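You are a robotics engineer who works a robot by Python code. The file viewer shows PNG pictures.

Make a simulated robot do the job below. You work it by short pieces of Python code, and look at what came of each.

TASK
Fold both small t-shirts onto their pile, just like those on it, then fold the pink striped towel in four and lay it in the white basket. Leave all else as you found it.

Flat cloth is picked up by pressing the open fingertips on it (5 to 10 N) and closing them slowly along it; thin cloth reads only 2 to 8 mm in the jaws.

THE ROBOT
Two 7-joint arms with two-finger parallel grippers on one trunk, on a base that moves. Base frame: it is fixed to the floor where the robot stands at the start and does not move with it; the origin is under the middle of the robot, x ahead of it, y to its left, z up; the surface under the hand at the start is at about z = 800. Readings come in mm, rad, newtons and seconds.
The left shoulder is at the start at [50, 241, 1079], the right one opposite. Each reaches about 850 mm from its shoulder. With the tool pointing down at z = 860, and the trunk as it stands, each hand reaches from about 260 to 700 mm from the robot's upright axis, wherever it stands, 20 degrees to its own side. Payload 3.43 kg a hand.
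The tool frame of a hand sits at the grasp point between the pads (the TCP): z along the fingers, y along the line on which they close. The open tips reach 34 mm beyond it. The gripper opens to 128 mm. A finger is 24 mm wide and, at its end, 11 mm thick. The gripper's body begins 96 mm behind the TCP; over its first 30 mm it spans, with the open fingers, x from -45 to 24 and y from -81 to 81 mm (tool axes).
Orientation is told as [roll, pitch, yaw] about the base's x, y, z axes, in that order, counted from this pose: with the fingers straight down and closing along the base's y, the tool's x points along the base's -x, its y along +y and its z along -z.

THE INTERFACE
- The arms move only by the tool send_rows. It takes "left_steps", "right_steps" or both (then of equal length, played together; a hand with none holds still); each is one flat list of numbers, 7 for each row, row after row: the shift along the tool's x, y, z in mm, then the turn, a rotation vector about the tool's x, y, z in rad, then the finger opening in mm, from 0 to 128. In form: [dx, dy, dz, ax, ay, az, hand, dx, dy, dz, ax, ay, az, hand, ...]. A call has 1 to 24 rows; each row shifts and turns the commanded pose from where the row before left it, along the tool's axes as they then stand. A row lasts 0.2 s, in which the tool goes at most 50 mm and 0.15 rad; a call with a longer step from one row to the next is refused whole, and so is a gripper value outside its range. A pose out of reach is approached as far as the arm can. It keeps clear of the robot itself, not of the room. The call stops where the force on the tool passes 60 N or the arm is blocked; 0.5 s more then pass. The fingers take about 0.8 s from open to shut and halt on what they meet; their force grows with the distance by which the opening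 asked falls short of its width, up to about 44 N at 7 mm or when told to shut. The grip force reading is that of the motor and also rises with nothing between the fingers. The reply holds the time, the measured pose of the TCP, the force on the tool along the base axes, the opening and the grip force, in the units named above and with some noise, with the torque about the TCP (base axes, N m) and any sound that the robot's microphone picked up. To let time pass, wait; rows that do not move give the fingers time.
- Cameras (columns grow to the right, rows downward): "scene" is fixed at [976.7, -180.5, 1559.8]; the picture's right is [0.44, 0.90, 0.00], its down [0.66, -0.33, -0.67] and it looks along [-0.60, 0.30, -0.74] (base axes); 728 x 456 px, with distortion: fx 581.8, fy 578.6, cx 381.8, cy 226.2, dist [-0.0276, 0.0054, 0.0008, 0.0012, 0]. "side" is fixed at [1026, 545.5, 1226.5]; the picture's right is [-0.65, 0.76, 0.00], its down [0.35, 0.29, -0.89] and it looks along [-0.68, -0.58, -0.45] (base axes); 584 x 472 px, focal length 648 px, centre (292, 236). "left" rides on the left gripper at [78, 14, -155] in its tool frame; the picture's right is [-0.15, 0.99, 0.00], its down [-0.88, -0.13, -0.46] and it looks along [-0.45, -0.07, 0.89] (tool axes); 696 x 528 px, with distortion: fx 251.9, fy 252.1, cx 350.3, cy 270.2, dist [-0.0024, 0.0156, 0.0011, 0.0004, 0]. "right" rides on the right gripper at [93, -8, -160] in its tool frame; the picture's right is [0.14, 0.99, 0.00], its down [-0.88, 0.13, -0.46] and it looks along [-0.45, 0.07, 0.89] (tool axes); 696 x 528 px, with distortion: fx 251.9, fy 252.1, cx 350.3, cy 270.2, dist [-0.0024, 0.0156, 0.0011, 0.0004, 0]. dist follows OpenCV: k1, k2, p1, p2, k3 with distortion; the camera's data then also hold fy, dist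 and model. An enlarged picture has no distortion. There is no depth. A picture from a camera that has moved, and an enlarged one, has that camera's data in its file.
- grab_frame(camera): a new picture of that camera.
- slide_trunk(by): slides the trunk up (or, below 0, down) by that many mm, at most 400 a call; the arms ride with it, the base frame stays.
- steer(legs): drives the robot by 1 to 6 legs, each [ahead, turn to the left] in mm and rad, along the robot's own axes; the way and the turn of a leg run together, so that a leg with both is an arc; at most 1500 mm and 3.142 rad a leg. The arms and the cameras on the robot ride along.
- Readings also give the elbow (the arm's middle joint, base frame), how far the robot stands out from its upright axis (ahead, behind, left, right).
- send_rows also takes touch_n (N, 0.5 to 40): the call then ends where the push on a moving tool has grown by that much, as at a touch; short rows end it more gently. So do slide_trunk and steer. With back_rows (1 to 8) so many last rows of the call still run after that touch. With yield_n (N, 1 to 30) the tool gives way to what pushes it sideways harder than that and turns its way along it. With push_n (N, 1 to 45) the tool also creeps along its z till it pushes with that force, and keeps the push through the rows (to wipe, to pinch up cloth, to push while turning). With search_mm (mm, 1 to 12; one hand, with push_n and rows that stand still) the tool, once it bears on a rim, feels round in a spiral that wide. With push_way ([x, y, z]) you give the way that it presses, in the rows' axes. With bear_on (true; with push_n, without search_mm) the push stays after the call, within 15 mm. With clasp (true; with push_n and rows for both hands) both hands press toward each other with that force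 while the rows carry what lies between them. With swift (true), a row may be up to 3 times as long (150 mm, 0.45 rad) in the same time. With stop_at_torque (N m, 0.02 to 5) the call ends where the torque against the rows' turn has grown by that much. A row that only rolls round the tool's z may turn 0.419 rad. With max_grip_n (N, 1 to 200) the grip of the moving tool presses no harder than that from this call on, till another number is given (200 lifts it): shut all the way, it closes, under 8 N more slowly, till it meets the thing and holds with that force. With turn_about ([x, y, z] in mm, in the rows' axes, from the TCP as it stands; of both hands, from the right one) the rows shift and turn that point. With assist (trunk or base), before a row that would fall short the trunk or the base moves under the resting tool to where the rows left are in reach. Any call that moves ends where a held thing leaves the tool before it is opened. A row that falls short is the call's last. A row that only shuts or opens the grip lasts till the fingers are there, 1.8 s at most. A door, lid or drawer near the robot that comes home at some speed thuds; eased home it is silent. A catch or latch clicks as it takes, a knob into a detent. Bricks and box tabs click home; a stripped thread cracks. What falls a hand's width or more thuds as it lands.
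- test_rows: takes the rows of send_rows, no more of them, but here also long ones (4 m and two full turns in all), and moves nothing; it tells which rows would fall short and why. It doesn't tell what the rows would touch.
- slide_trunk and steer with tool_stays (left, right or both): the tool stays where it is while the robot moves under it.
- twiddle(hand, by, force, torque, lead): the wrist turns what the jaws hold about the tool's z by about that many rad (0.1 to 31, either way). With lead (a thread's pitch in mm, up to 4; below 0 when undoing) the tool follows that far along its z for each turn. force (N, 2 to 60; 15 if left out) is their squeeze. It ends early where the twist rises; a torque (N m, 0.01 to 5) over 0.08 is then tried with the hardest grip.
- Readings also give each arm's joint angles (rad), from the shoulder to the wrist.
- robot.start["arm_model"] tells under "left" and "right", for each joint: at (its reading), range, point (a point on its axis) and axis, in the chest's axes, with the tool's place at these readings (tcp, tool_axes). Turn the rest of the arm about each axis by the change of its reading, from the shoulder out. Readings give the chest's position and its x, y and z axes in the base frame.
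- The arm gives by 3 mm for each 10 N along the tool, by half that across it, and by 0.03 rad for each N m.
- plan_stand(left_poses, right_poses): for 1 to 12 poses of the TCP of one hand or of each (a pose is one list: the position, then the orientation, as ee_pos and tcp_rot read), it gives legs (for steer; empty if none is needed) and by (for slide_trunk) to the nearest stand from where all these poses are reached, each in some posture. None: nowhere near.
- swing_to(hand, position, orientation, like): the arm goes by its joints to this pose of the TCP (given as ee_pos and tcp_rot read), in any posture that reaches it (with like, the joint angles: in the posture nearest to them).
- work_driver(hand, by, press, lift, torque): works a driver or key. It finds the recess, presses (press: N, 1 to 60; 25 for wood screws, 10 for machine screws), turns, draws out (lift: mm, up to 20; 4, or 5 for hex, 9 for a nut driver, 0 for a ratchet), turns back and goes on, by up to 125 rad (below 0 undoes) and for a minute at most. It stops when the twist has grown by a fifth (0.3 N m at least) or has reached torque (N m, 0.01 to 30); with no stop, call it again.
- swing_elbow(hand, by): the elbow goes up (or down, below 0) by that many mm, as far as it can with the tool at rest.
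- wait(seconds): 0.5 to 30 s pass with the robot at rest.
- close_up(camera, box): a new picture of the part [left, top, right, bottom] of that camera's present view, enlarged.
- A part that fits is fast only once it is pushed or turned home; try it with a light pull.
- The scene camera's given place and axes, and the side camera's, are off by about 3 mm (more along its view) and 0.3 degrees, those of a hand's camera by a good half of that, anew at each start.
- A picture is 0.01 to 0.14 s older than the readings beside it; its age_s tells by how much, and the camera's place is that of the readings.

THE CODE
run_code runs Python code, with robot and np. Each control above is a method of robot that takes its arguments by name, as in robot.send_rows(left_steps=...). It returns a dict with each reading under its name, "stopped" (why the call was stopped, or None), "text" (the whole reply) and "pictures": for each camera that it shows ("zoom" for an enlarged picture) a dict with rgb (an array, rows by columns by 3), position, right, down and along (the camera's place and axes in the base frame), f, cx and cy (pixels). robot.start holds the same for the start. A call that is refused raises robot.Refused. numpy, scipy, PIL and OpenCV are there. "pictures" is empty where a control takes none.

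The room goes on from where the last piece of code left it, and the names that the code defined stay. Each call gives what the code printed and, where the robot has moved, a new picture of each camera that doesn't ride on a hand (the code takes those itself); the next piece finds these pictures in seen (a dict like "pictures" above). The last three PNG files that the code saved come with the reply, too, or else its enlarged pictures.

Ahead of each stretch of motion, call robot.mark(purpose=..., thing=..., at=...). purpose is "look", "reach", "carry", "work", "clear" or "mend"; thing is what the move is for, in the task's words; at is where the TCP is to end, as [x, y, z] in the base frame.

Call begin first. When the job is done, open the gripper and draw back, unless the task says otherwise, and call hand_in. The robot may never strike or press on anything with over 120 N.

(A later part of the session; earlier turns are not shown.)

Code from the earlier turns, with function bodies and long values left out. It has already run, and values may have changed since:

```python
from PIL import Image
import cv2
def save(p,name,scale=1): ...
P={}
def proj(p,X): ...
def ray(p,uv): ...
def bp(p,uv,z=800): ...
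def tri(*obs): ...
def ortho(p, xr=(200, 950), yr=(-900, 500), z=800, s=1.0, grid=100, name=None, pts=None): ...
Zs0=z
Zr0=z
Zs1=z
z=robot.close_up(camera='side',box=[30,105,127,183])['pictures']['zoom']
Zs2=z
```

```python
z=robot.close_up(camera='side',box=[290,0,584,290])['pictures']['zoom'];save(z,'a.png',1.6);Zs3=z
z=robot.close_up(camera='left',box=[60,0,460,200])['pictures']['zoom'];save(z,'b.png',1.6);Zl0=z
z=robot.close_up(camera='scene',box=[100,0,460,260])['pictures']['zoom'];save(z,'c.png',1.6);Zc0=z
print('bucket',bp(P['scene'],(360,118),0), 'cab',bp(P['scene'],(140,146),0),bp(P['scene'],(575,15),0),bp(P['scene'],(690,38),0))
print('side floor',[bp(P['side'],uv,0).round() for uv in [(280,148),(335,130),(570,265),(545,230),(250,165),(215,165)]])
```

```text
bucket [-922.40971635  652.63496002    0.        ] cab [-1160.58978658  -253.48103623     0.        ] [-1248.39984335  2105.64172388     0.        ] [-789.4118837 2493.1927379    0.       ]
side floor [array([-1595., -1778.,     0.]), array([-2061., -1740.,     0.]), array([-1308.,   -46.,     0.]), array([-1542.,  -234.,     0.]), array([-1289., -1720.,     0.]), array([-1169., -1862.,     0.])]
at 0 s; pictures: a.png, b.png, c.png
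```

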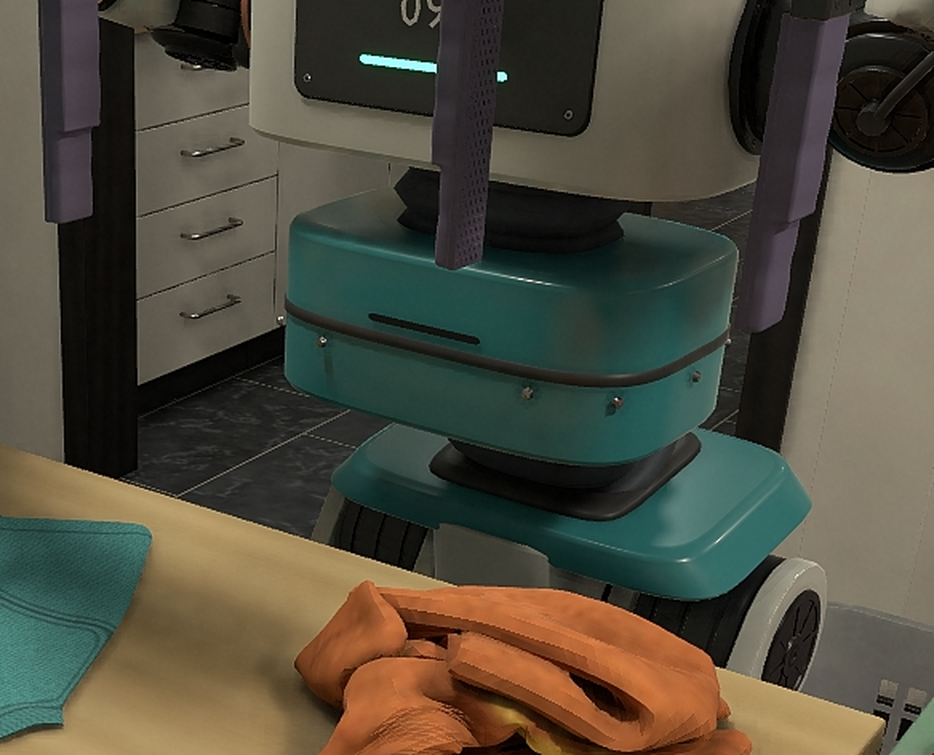

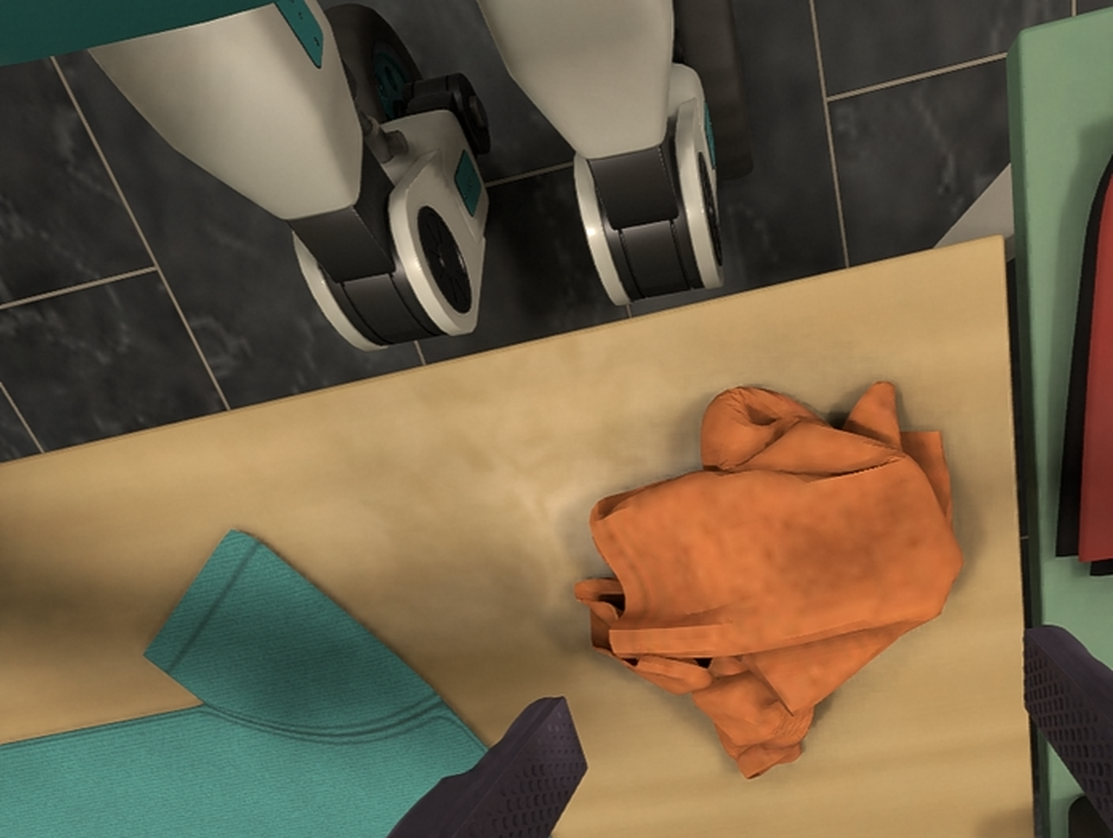

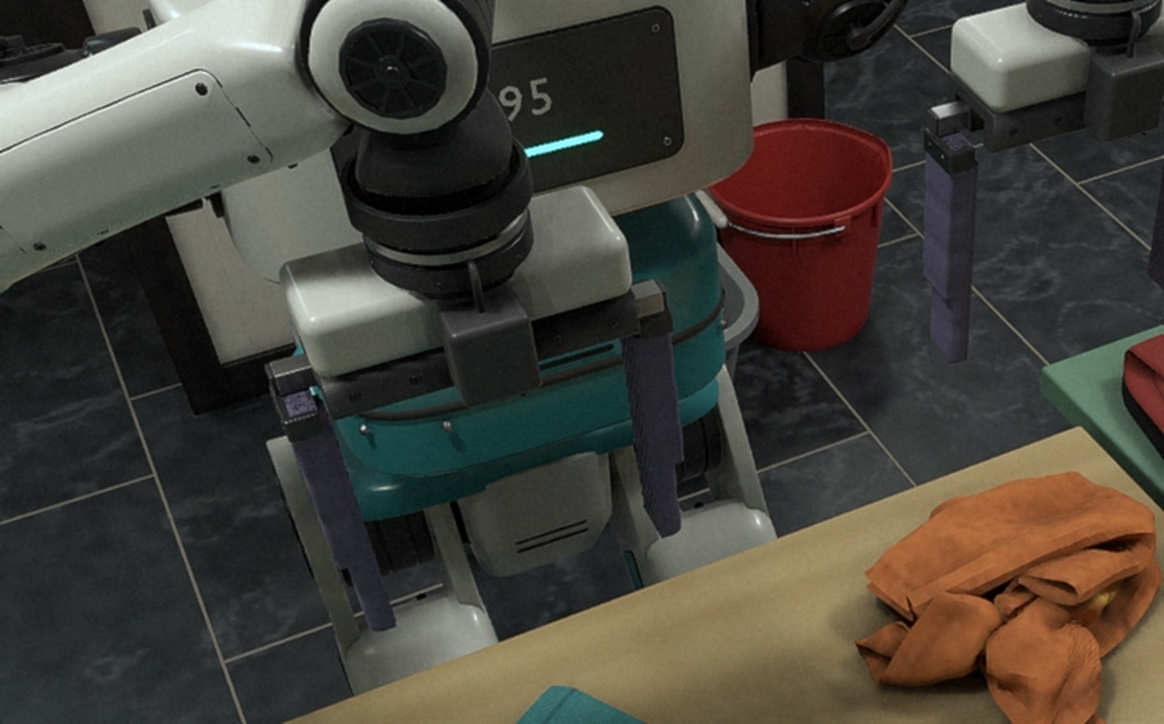

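```python
for zz in (650,680,710,740,770):
    print(zz,[bp(Zs3,(u/1.6,v/1.6),zz).round()[:2] for u,v in [(333,485),(700,597),(812,505)]])
for zz in (760,790,820,850):
    print('belly',zz,[bp(Zs3,(u/1.6,v/1.6),zz).round()[:2] for u,v in [(287,305),(625,382),(730,335)]])
print('knee', tri((P['right'],(528/1.5,118/1.5)),(P['left'],(315/1.5,185/1.5))), tri((P['right'],(672/1.5,138/1.5)),(P['left'],(450/1.5,163/1.5))))
from scipy.spatial.transform import Rotation as Ro, Slerp
R0=np.diag([-1.,1,-1])
def RPY(r,p,y): return Ro.from_euler('xyz',[r,p,y]).as_matrix()@R0
def ORI(yaw=0,pitch=0,roll=0): return RPY(*np.radians([roll,pitch,yaw]))
def torpy(R): return Ro.from_matrix(R@R0.T).as_euler('xyz')
S=dict(robot.start)
def upd(r):
    global S
    for k,v in r.items():
        if k!='pictures': S[k]=v
    return r
def cur(h): return np.array(S[h+'_ee_pos'],float),RPY(*S[h+'_tcp_rot'])
G={'left':128.,'right':128.}
def st(r=None):
    print('t',S['t'],'stop',S.get('stopped'),'base',S['robot x, y, heading'],'chest',S['chest position'])
    for h in('left','right'):
        print(' ',h,np.round(S[h+'_ee_pos'],1),'rpy',np.degrees(S[h+'_tcp_rot']).round(1),'F',np.round(S[h+'_ft_force'],1),'w',S[h+'_grip_width'],'gf',S[h+'_finger_force'],'elb',S[h+'_elbow'],'q',np.round(S[h+'_joint angles'],2))
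def torows(p,R,seq):
    out=[]
    for q,Q,g in seq:
        out.append(list(R.T@(q-p))+list(Ro.from_matrix(R.T@Q).as_rotvec())+[float(np.clip(g,0,128))]);p,R=q,Q
    return out
def plan(L=None,R=None,v=45,w=0.135,n=None):
    # keys: (pos or None, rot or None, grip or None); both lists of equal length
    K={h:k for h,k in(('left',L),('right',R)) if k}
    m=len(next(iter(K.values())));state={h:(*cur(h),G[h]) for h in K};seq={h:[] for h in K}
    for i in range(m):
        tg={};N=1
        for h in K:
            p,Rm,g=state[h];k=list(K[h][i])+[None]*3
            q=p if k[0] is None else np.array(k[0],float);Q=Rm if k[1] is None else k[1];gg=g if k[2] is None else k[2]
            tg[h]=(q,Q,gg);vv=v[i] if np.ndim(v) else v
            N=max(N,int(np.ceil(np.linalg.norm(q-p)/vv-1e-6)),int(np.ceil(Ro.from_matrix(Rm.T@Q).magnitude()/w-1e-6)))
        if n is not None and n[i]: N=max(N,n[i])
        for h in K:
            p,Rm,g=state[h];q,Q,gg=tg[h];rv=Ro.from_matrix(Rm.T@Q).as_rotvec()
            for j in range(1,N+1):
                a=j/N;seq[h].append((p+(q-p)*a,Rm@Ro.from_rotvec(rv*a).as_matrix(),g+(gg-g)*a))
            state[h]=tg[h]
    return {h:torows(*cur(h),seq[h]) for h in K}
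def flat(rows,a=0,b=None): return {h+'_steps':[float(x) for r in rr[a:b] for x in r] for h,rr in rows.items()}
def test(L=None,R=None,**k):
    rows=plan(L,R,**k);N=len(next(iter(rows.values())))
    if N>24: rows=plan(L,R,v=1e4,w=10)
    r=robot.test_rows(**flat(rows));print(N,'rows;',r['text'][:700]);return r
def send(rows,**kw):
    N=len(next(iter(rows.values())));c=int(np.ceil(N/24));per=int(np.ceil(N/c))
    for a in range(0,N,per):
        r=upd(robot.send_rows(**flat(rows,a,a+per),**kw))
        for h in rows: G[h]=rows[h][min(a+per,N)-1][6]
        if r['stopped']: print('STOPPED',r['stopped']);break
    return r
def go(L=None,R=None,v=45,w=0.135,n=None,**kw): return send(plan(L,R,v,w,n),**kw)
def pic(c): 
    r=robot.grab_frame(camera=c);P[c]=r['pictures'][c];return P[c]
def zoom(c,box,name=None,s=1.5):
    z=robot.close_up(camera=c,box=[int(b) for b in box])['pictures']['zoom']
    if name: save(z,name,s)
    return z
P0=dict(P)
test(L=[([400,200,900],ORI(0,0))])
```

```text
650 [array([-117., -244.]), array([-118.,  100.]), array([-348.,   96.])]
680 [array([ -57., -203.]), array([-59., 123.]), array([-277.,  119.])]
710 [array([   2., -162.]), array([  1., 147.]), array([-205.,  143.])]
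740 [array([  61., -121.]), array([ 60., 170.]), array([-134.,  166.])]
770 [array([121., -80.]), array([120., 193.]), array([-62., 189.])]
belly 760 [array([-231., -385.]), array([-238.,  -38.]), array([-416.,  -26.])]
belly 790 [array([-150., -325.]), array([-156.,   -1.]), array([-323.,   11.])]
belly 820 [array([ -70., -266.]), array([-75.,  37.]), array([-230.,   48.])]
belly 850 [array([  11., -206.]), array([ 6., 74.]), array([-138.,   84.])]
knee (array([ 199.1, -120.5,  428.1]), [2.1, 2.1]) (array([197. , 126.2, 436.1]), [6.8, 6.8])
4 rows; every row is in reach
at 0 s; pictures: scene, side
```

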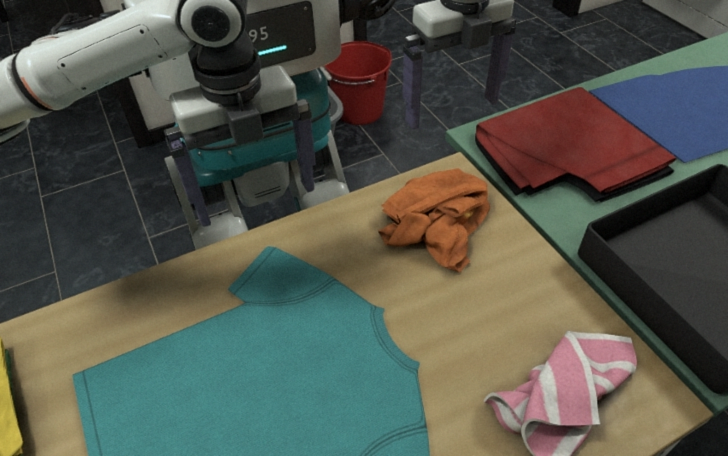

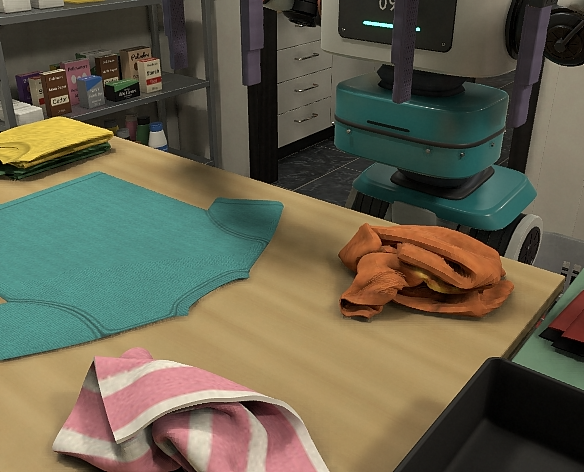

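```python
robot.mark(purpose='reach',thing='teal t-shirt',at=[430,-350,1056])
r=upd(robot.steer(legs=[[-20,-1.50],[265,0]]));st()
save(pic('left'),'l.png',1.5);save(pic('right'),'r.png',1.5);P1=dict(P)
```

```text
t 5.7 stop None base [8.7, -245.6, -1.485] chest [9.4, -246.0, 1078.7]
  left [ 273.6 -598.2 1055.5] rpy [  0.    0.  -84.9] F [ 1.   0.5 -0.7] w 128.0 gf 0.1 elb [465.0, -366.0, 1288.0] q [-0.43  2.39  0.84  1.9   2.33 -1.54  0.83]
  right [ -46.8 -682.3 1055.7] rpy [ -0.1   0.  -84.8] F [ 0.4  0.3 -1. ] w 128.0 gf 0.1 elb [-314.0, -595.0, 1187.0] q [ 1.94  0.43 -1.38  1.57 -1.22  1.91 -1.91]
at 6 s; pictures: scene, side, l.png, r.png
```

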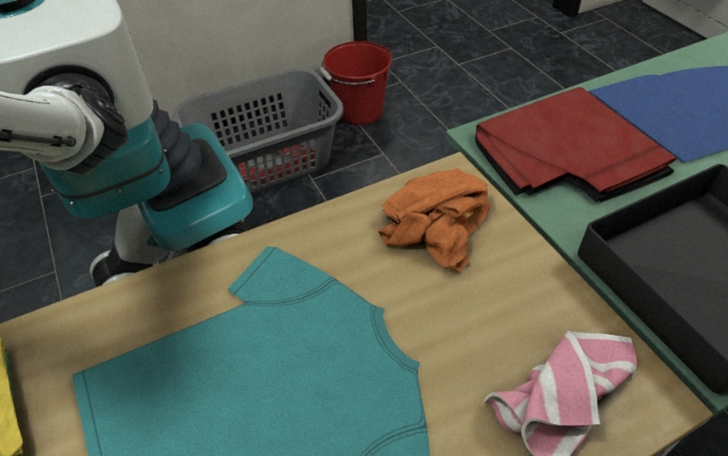

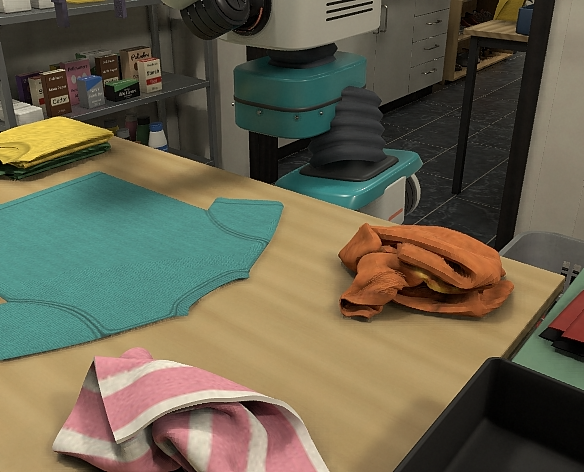

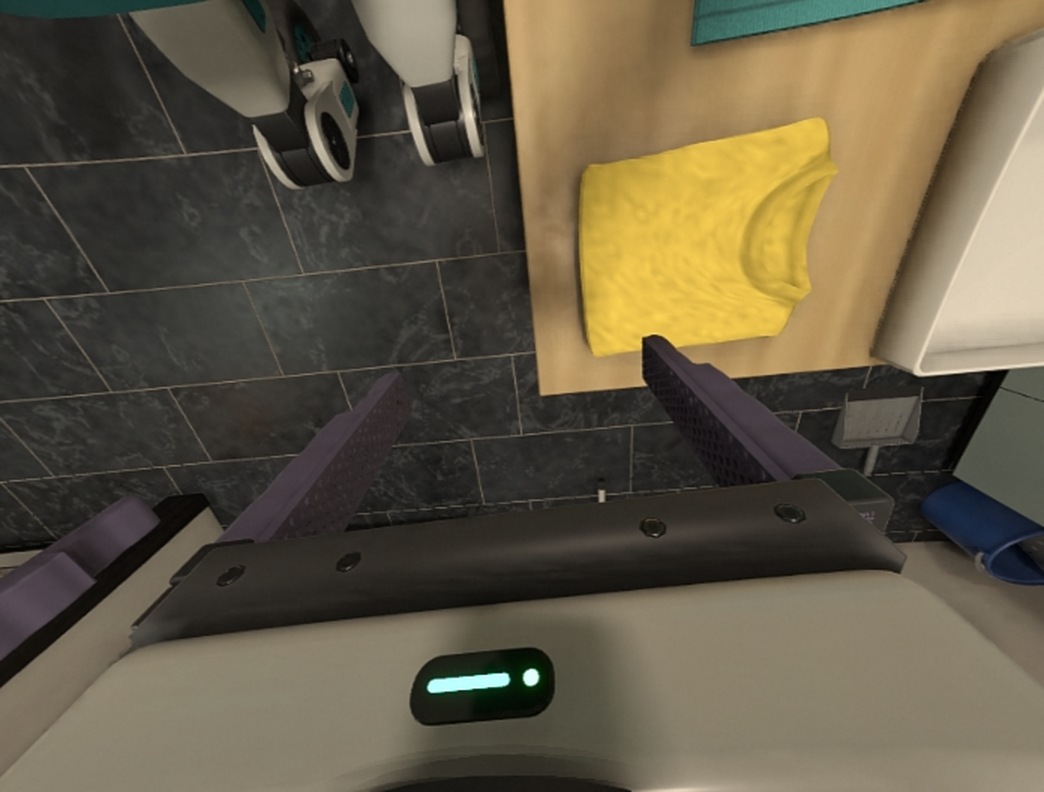

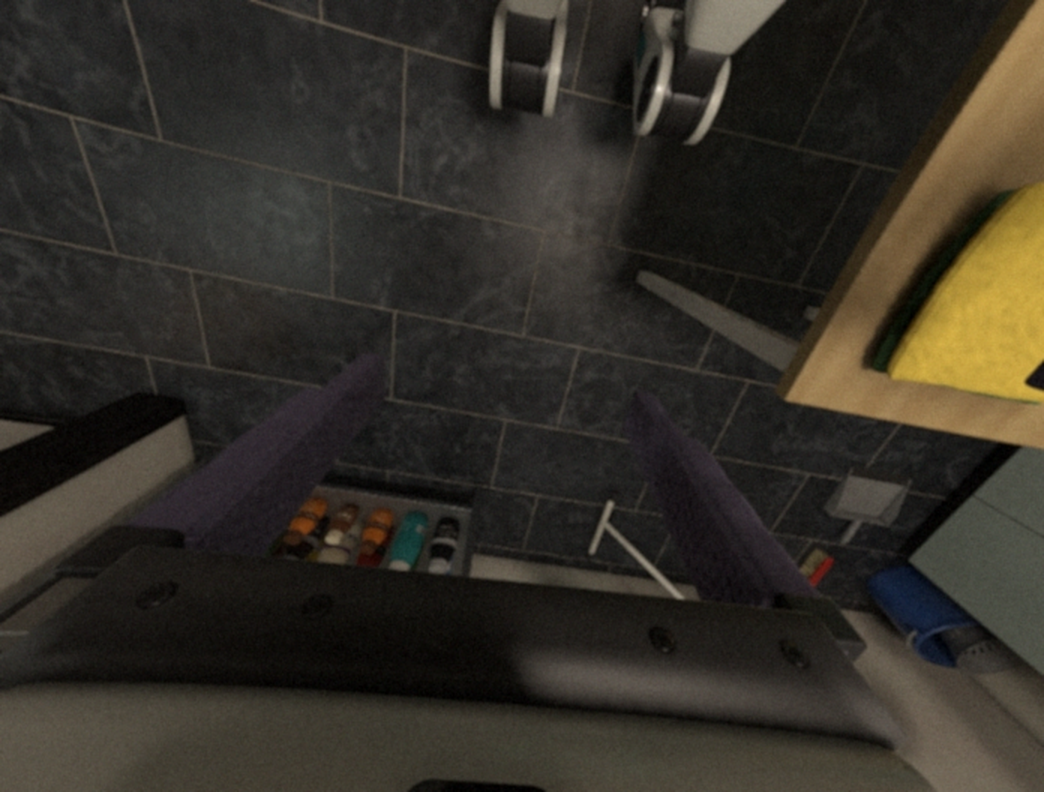

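```python
ortho(P1['left'],name='a.png',xr=(250,900),yr=(-850,-350),z=838,s=1.5,grid=50)
print('rim corner',bp(P1['left'],(917/1.5,373/1.5),870), tri((P1['left'],(985/1.5,60/1.5)),(P0['right'],(210/1.5,458/1.5))))
print('table corner',bp(P1['left'],(541/1.5,395/1.5),800))
print('collar tips',tri((P1['left'],(837/1.5,172/1.5)),(Zr0,(360/1.6,739/1.6)),(Zs1,(36/2,655/2))),tri((P1['left'],(810/1.5,289/1.5)),(Zr0,(112/1.6,720/1.6))))
r=upd(robot.steer(legs=[[0,1.52],[65,0]]));st()
pic('left');pic('right');P2=dict(P)
ortho(P['right'],name='b.png',xr=(200,950),yr=(-900,200),z=805,s=1.3)
ortho(P['left'],name='c.png',xr=(200,950),yr=(-600,500),z=805,s=1.3)
```

```text
rim corner [ 648.58956416 -680.60325792  870.        ] (array([ 648.3, -443.9,  825.4]), [12.4, 12.4])
table corner [ 288.75915393 -717.13991293  800.        ]
collar tips (array([ 549.8, -507.6,  830.3]), [1.9, 1.2, 2.8]) (array([ 552.5, -602.2,  833.7]), [0.2, 0.2])
t 10.7 stop None base [74.1, -240.9, 0.034] chest [74.4, -243.8, 1078.7]
  left [ 4.4130e+02 -4.0000e-01  1.0552e+03] rpy [0.  0.  1.8] F [-0.8  0.  -0.6] w 128.0 gf 0.0 elb [220.0, 204.0, 1288.0] q [-0.43  2.39  0.84  1.9   2.33 -1.54  0.83]
  right [ 506.7 -324.7 1055.5] rpy [-0.1  0.   1.9] F [-0.6 -1.1  0.2] w 128.0 gf 0.0 elb [404.0, -587.0, 1187.0] q [ 1.94  0.43 -1.38  1.57 -1.22  1.91 -1.91]
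at 11 s; pictures: scene, side, a.png, b.png, c.png
```

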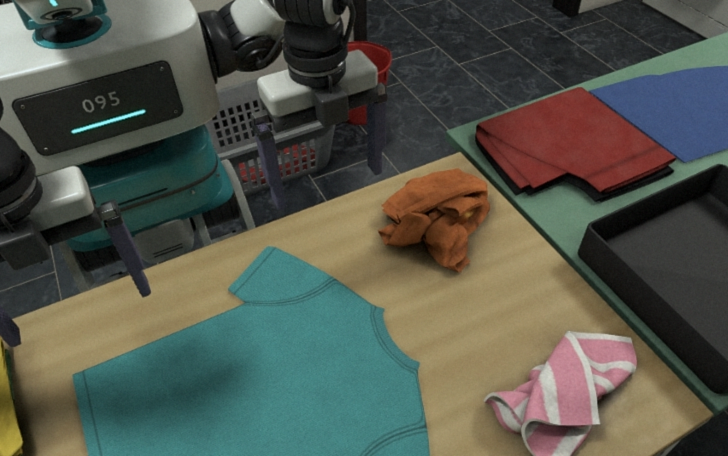

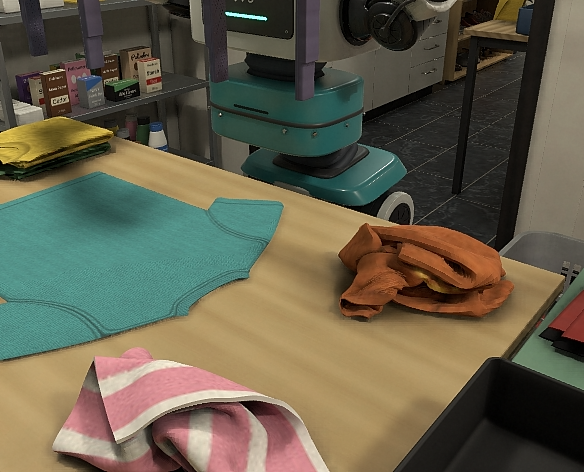

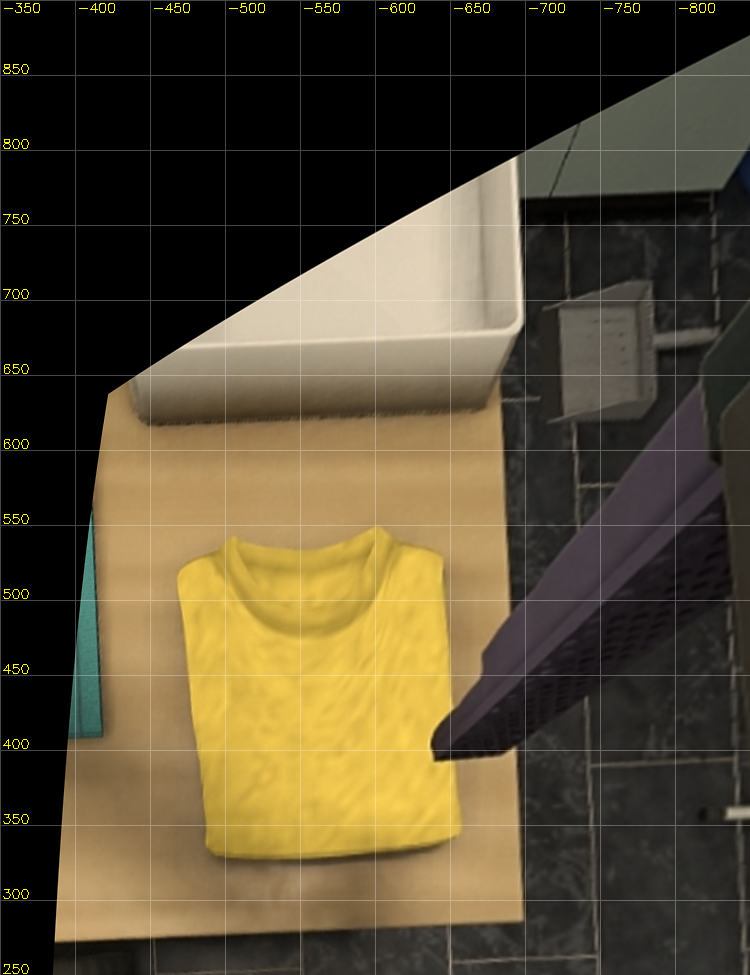

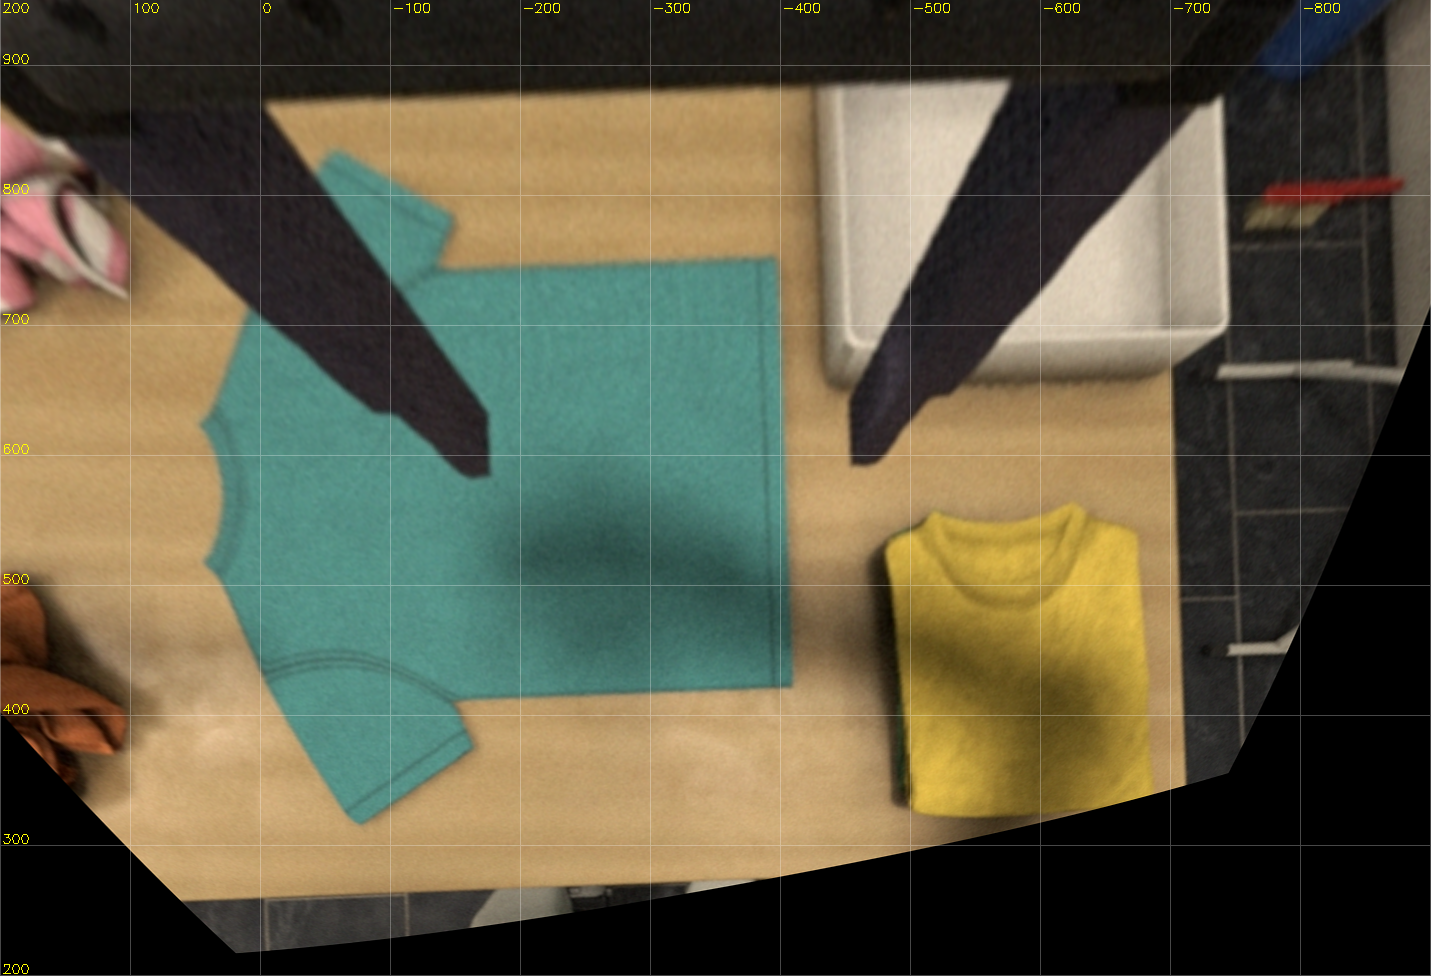

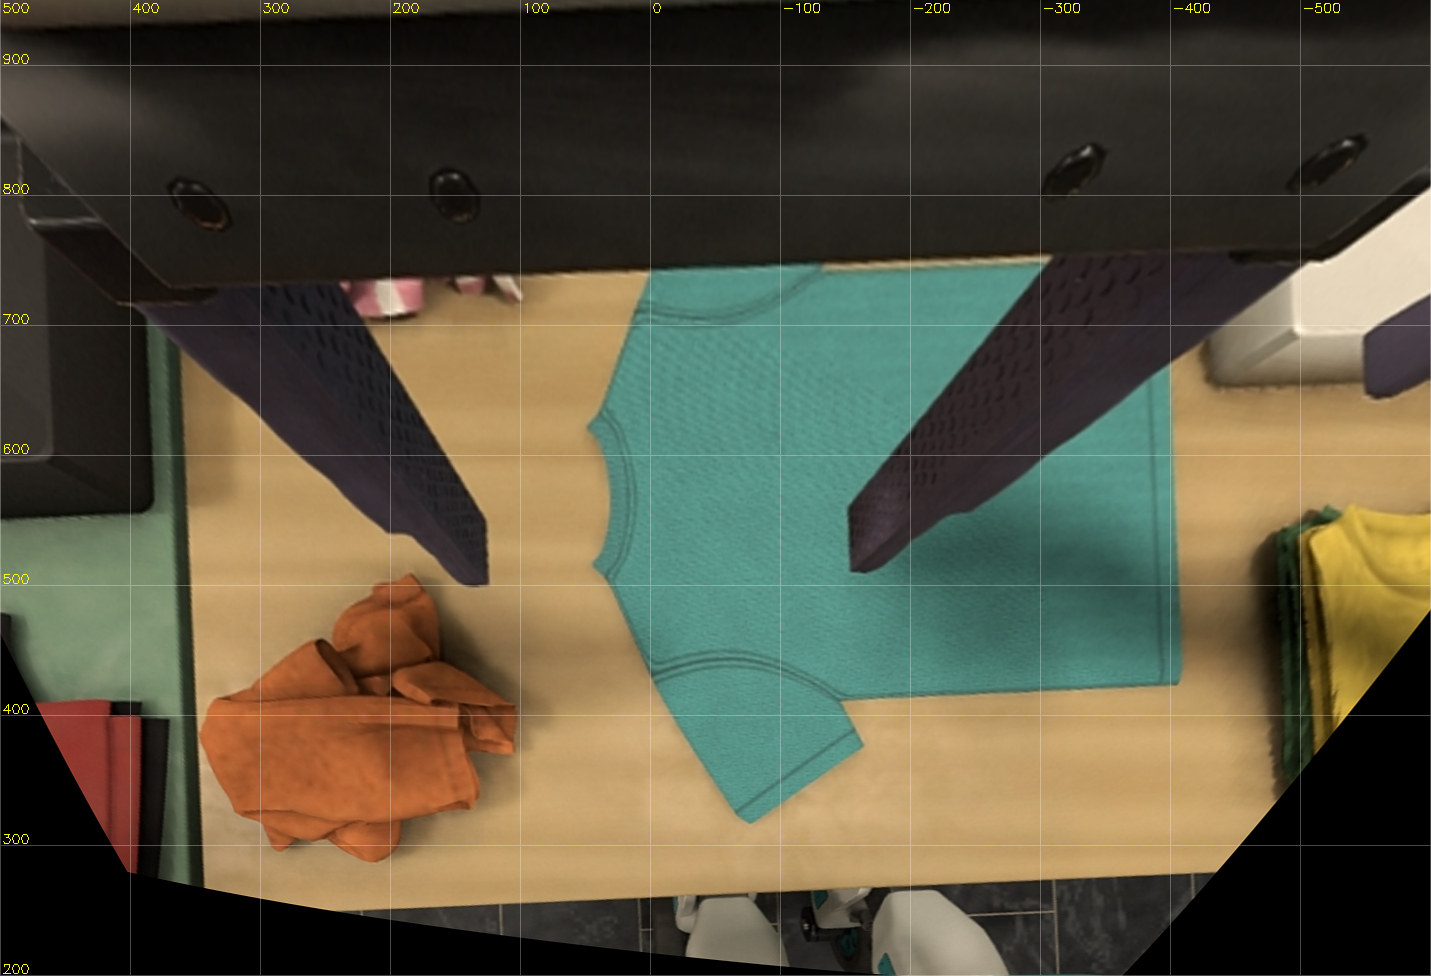

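```python
class Fr:
    def __init__(s,O,deg):
        s.O=np.array(O,float);a=np.radians(deg);s.w=np.array([np.cos(a),np.sin(a)]);s.u=np.array([-np.sin(a),np.cos(a)]);s.deg=deg
    def __call__(s,w,u,z): return np.r_[s.O+w*s.w+u*s.u,z]
    def inv(s,p): d=np.array(p[:2])-s.O;return np.array([d@s.w,d@s.u]).round(1)
T=Fr((587.5,-401.5),2.1)
def tip(p,R,d=34): return np.array(p,float)-R[:,2]*d   # TCP for fingertips at p
def tips(h): p,R=cur(h);return p+R[:,2]*34
Ry=ORI(2.1)
gl=(-228,323);gr=(-150,31)
L=[(tip(T(*gl,850),Ry),Ry,36),(tip(T(*gl,812),Ry),Ry,36)]
Rr=[(tip(T(*gr,850),Ry),Ry,36),(tip(T(*gr,812),Ry),Ry,36)]
r=test(L,Rr)
if 'every row' in r['text']:
    robot.mark(purpose='reach',thing='teal t-shirt',at=list(L[-1][0]))
    go(L,Rr,v=[45,20]);st()
    save(pic('left'),'l.png',1.5);save(pic('right'),'r.png',1.5)
```

```text
6 rows; every row is in reach
t 12.6 stop None base [74.4, -240.9, 0.034] chest [74.3, -243.9, 1078.4]
  left [348.  -87.2 846.4] rpy [-0.1  0.3  1.8] F [-1.2 -0.3  2.1] w 35.6 gf 0.1 elb [323.0, 172.0, 1232.0] q [-0.9   2.52  0.91  2.44  1.79 -1.03  1.57]
  right [ 436.2 -375.8  846. ] rpy [ 0.  -0.2  1.9] F [-0.5  0.1 -0.1] w 35.6 gf 0.1 elb [378.0, -669.0, 1113.0] q [ 1.73  0.74 -1.73  2.16 -1.51  1.46 -1.73]
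at 13 s; pictures: scene, side, l.png, r.png
```

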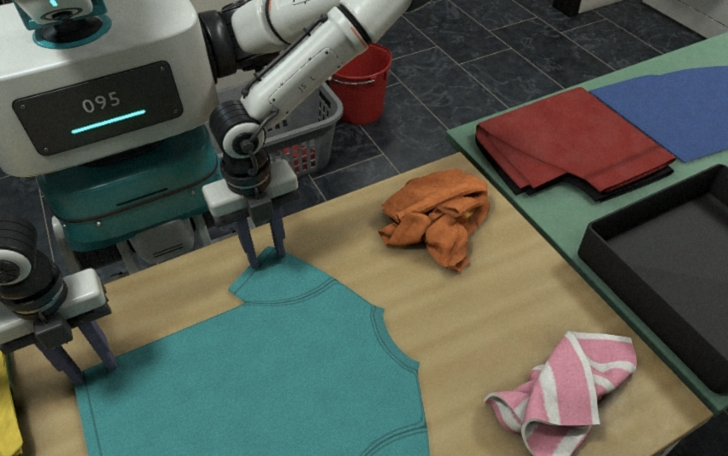

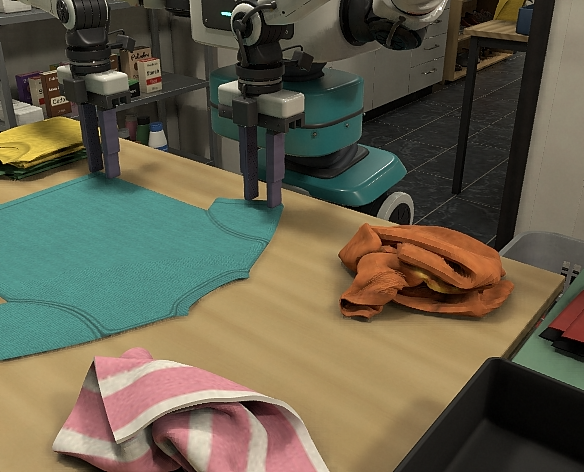

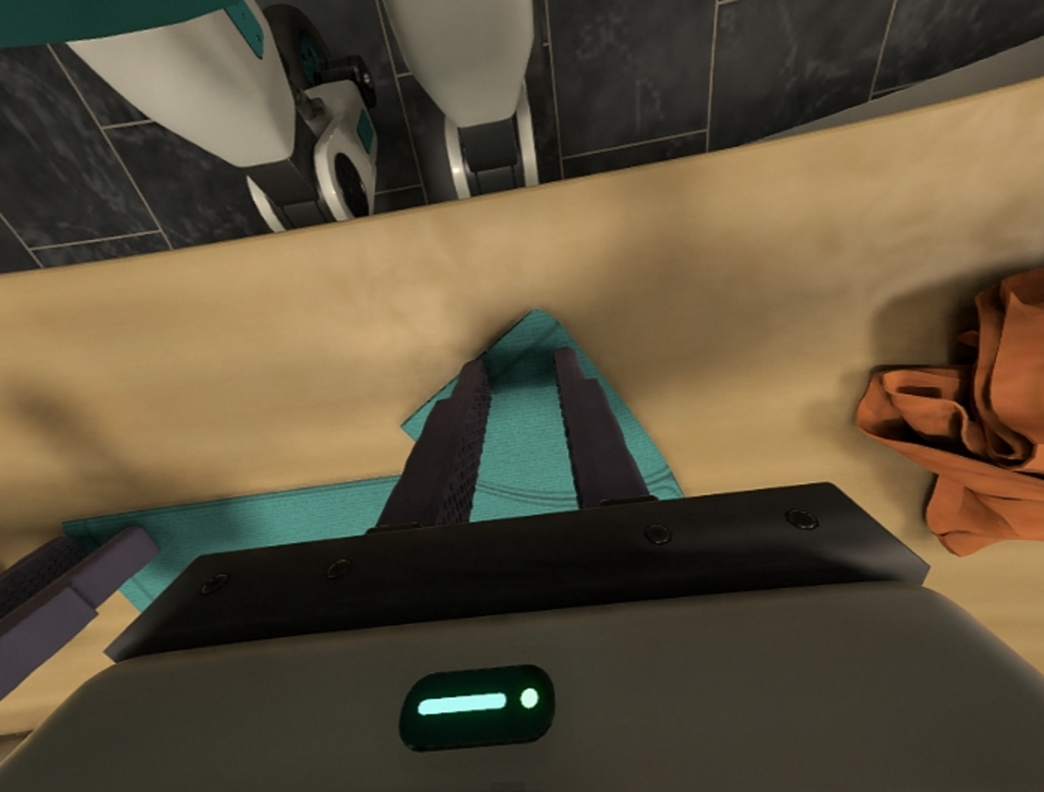

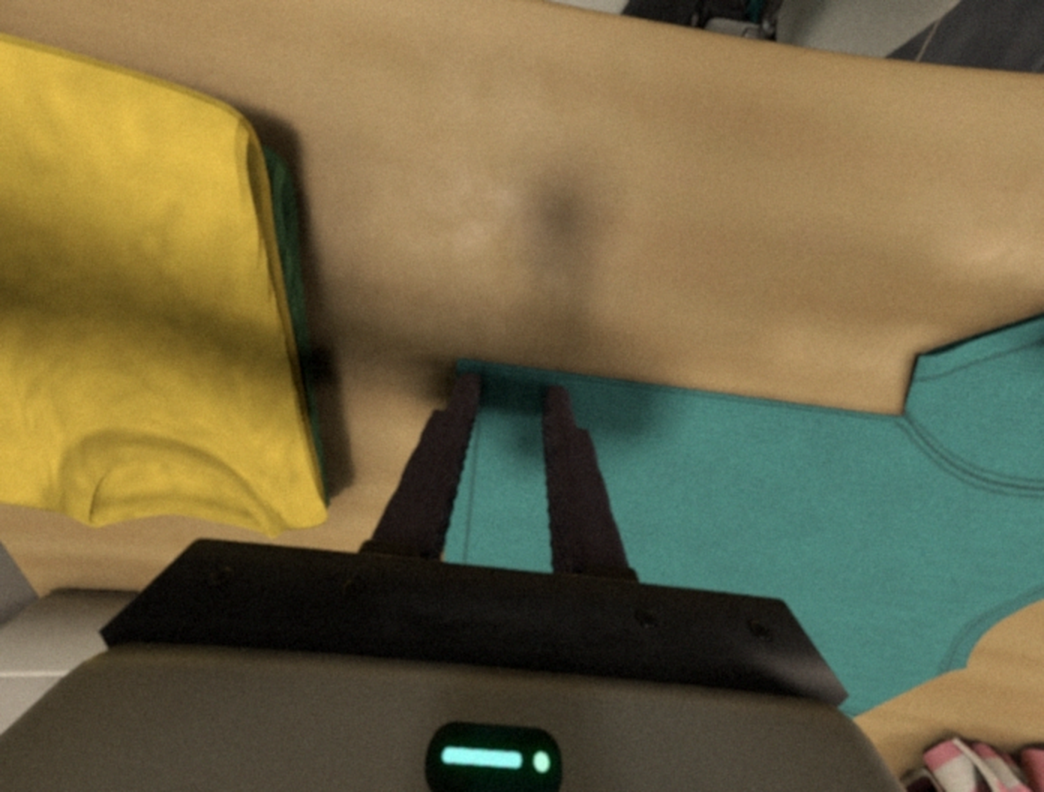

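```python
def press(hands,N=7,rows=4):
    return send({h:[[0,0,0,0,0,0,G[h]]]*rows for h in hands},push_n=N)
def closeon(shift,N=7,k=7):
    # shift: hand -> tool-y shift over the whole closing
    rows={}
    for h,s in shift.items():
        g=G[h];rows[h]=[[0,s/k,0,0,0,0,g*(1-(i+1)/k)] for i in range(k)]+[[0,0,0,0,0,0,0]]*2
    return send(rows,push_n=N)
robot.mark(purpose='work',thing='teal t-shirt',at=list(T(*gl,836)))
r=press(['left','right']);st();print(r['text'][-400:])
```

```text
t 13.9 stop None base [74.4, -240.9, 0.034] chest [74.3, -243.9, 1078.4]
  left [348.  -87.2 842.9] rpy [-0.1  0.3  1.9] F [-1.6  0.4  1.9] w 35.6 gf 0.0 elb [325.0, 171.0, 1231.0] q [-0.9   2.53  0.9   2.44  1.78 -1.02  1.58]
  right [ 436.1 -375.9  839. ] rpy [ 0.  -0.2  1.9] F [-0.3 -0.6  1.9] w 35.6 gf 0.1 elb [379.0, -669.0, 1109.0] q [ 1.71  0.74 -1.74  2.16 -1.53  1.45 -1.73]
: [379.0, -669.0, 1109.0]
left joints allow a turn about the tool's z of: [4.538, -1.396]
right joints allow a turn about the tool's z of: [4.712, -1.222]
trunk travel left (down, up): [-250.0, 151.0]
robot x, y, heading: [74.4, -240.9, 0.034]
stands out: [400.0, 280.0, 480.0, 500.0]
chest position: [74.3, -243.9, 1078.4]
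chest axes: [[0.9995, 0.0316, 0.0], [-0.0316, 0.9995, 0.0], [0.0, 0.0, 1.0]]
at 14 s; pictures: scene, side
```

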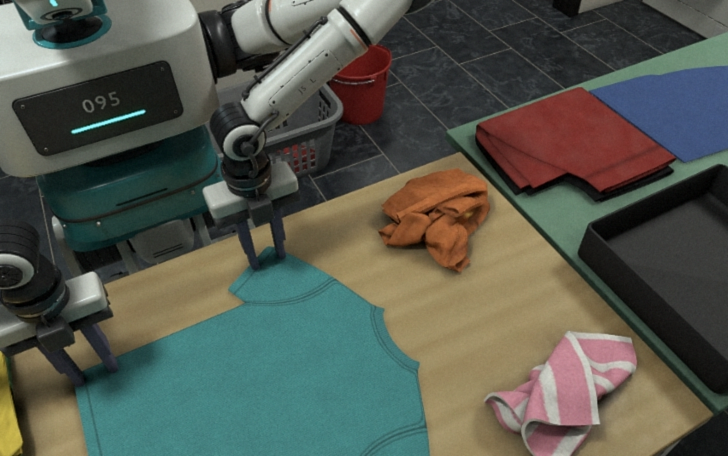

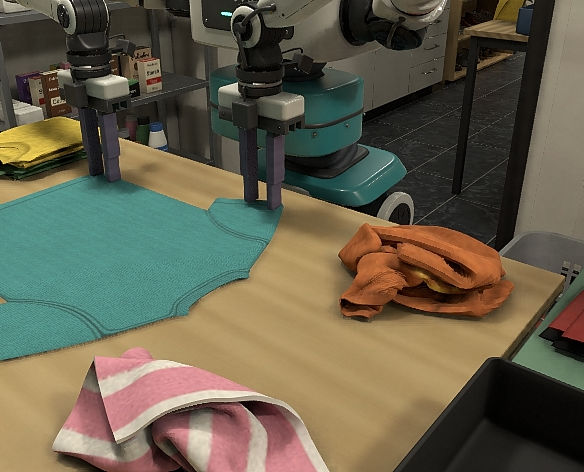

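```python
r=press(['left','right'],N=8,rows=8);st();print(r['text'][:900])
```

```text
t 15.9 stop None base [74.5, -240.9, 0.034] chest [73.8, -243.8, 1078.4]
  left [347.7 -87.1 836.3] rpy [-0.1  0.1  1.9] F [-0.6  0.5  7.5] w 35.6 gf 0.1 elb [328.0, 169.0, 1229.0] q [-0.92  2.54  0.89  2.44  1.75 -1.01  1.6 ]
  right [ 436.2 -375.8  836.4] rpy [-0.1 -0.4  1.9] F [-0.4 -1.2  7.5] w 35.6 gf 0.3 elb [379.0, -669.0, 1108.0] q [ 1.71  0.74 -1.74  2.16 -1.54  1.45 -1.72]
t: 15.9
left_ee_pos: [347.7, -87.1, 836.3]
left_tcp_rot: [-0.002, 0.002, 0.033]
left_ft_force: [-0.6, 0.5, 7.5]
left_mean force: [-1.27, -0.1, 3.26]
left_wrist_torque: [-0.04, -0.33, 0.08]
left_grip_width: 35.6
left_finger_force: 0.1
left_joint angles: [-0.916, 2.536, 0.888, 2.44, 1.747, -1.007, 1.599]
left_elbow: [328.0, 169.0, 1229.0]
right_ee_pos: [436.2, -375.8, 836.4]
right_tcp_rot: [-0.002, -0.007, 0.033]
right_ft_force: [-0.4, -1.2, 7.5]
right_mean force: [-0.76, -1.21, 5.57]
right_wrist_torque: [0.01, 0.23, 0.04]
right_grip_width: 35.6
right_finger_force: 0.3
right_joint angles: [1.707, 0.735, -1.742, 2.164, -1.538, 1.45, -1.724]
right_elbow: [379.0, -669.0, 1108.0]
left joints allow a turn about the tool's z of: [4.538, -1.396]
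right joints allow a turn about the tool's z of: [4.712, -1.222]
trunk travel left (down, up): [-250.0, 151.0]
robot x, y, heading: [74.5, -240.9, 0.034]
at 16 s; pictures: scene, side
```

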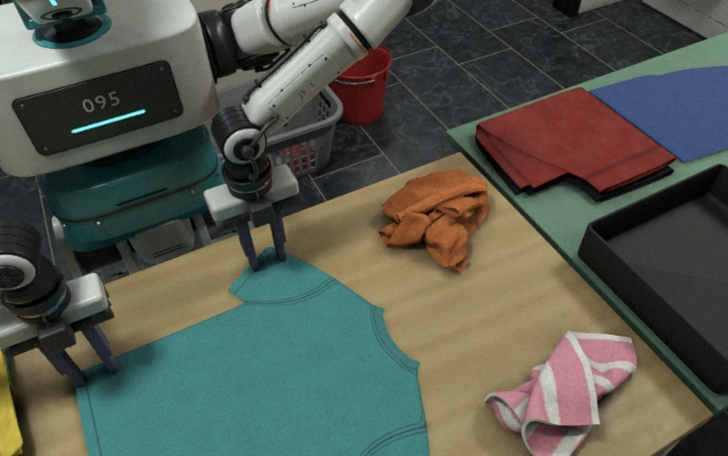

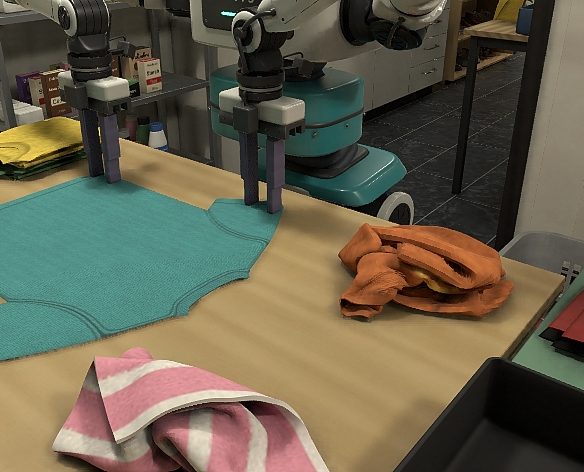

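```python
r=closeon({'left':0,'right':14},N=8);st()
zoom('left',[230,150,470,330],'l.png');zoom('right',[230,170,470,350],'r.png');zoom('side',[60,130,320,260],'s.png',2)
```

```text
t 18.0 stop None base [74.4, -240.8, 0.034] chest [73.6, -244.0, 1078.4]
  left [347.7 -87.9 836.3] rpy [-0.2 -0.2  2.3] F [-0.9 -1.   8.3] w 4.0 gf 13.3 elb [328.0, 169.0, 1230.0] q [-0.92  2.54  0.88  2.44  1.74 -1.    1.61]
  right [ 436.3 -362.4  836.3] rpy [-0.2 -0.5  2. ] F [ 0.1 -3.1 10.1] w 3.3 gf 44.1 elb [388.0, -656.0, 1108.0] q [ 1.7   0.69 -1.74  2.14 -1.54  1.45 -1.69]
at 18 s; pictures: scene, side, l.png, r.png, s.png
```

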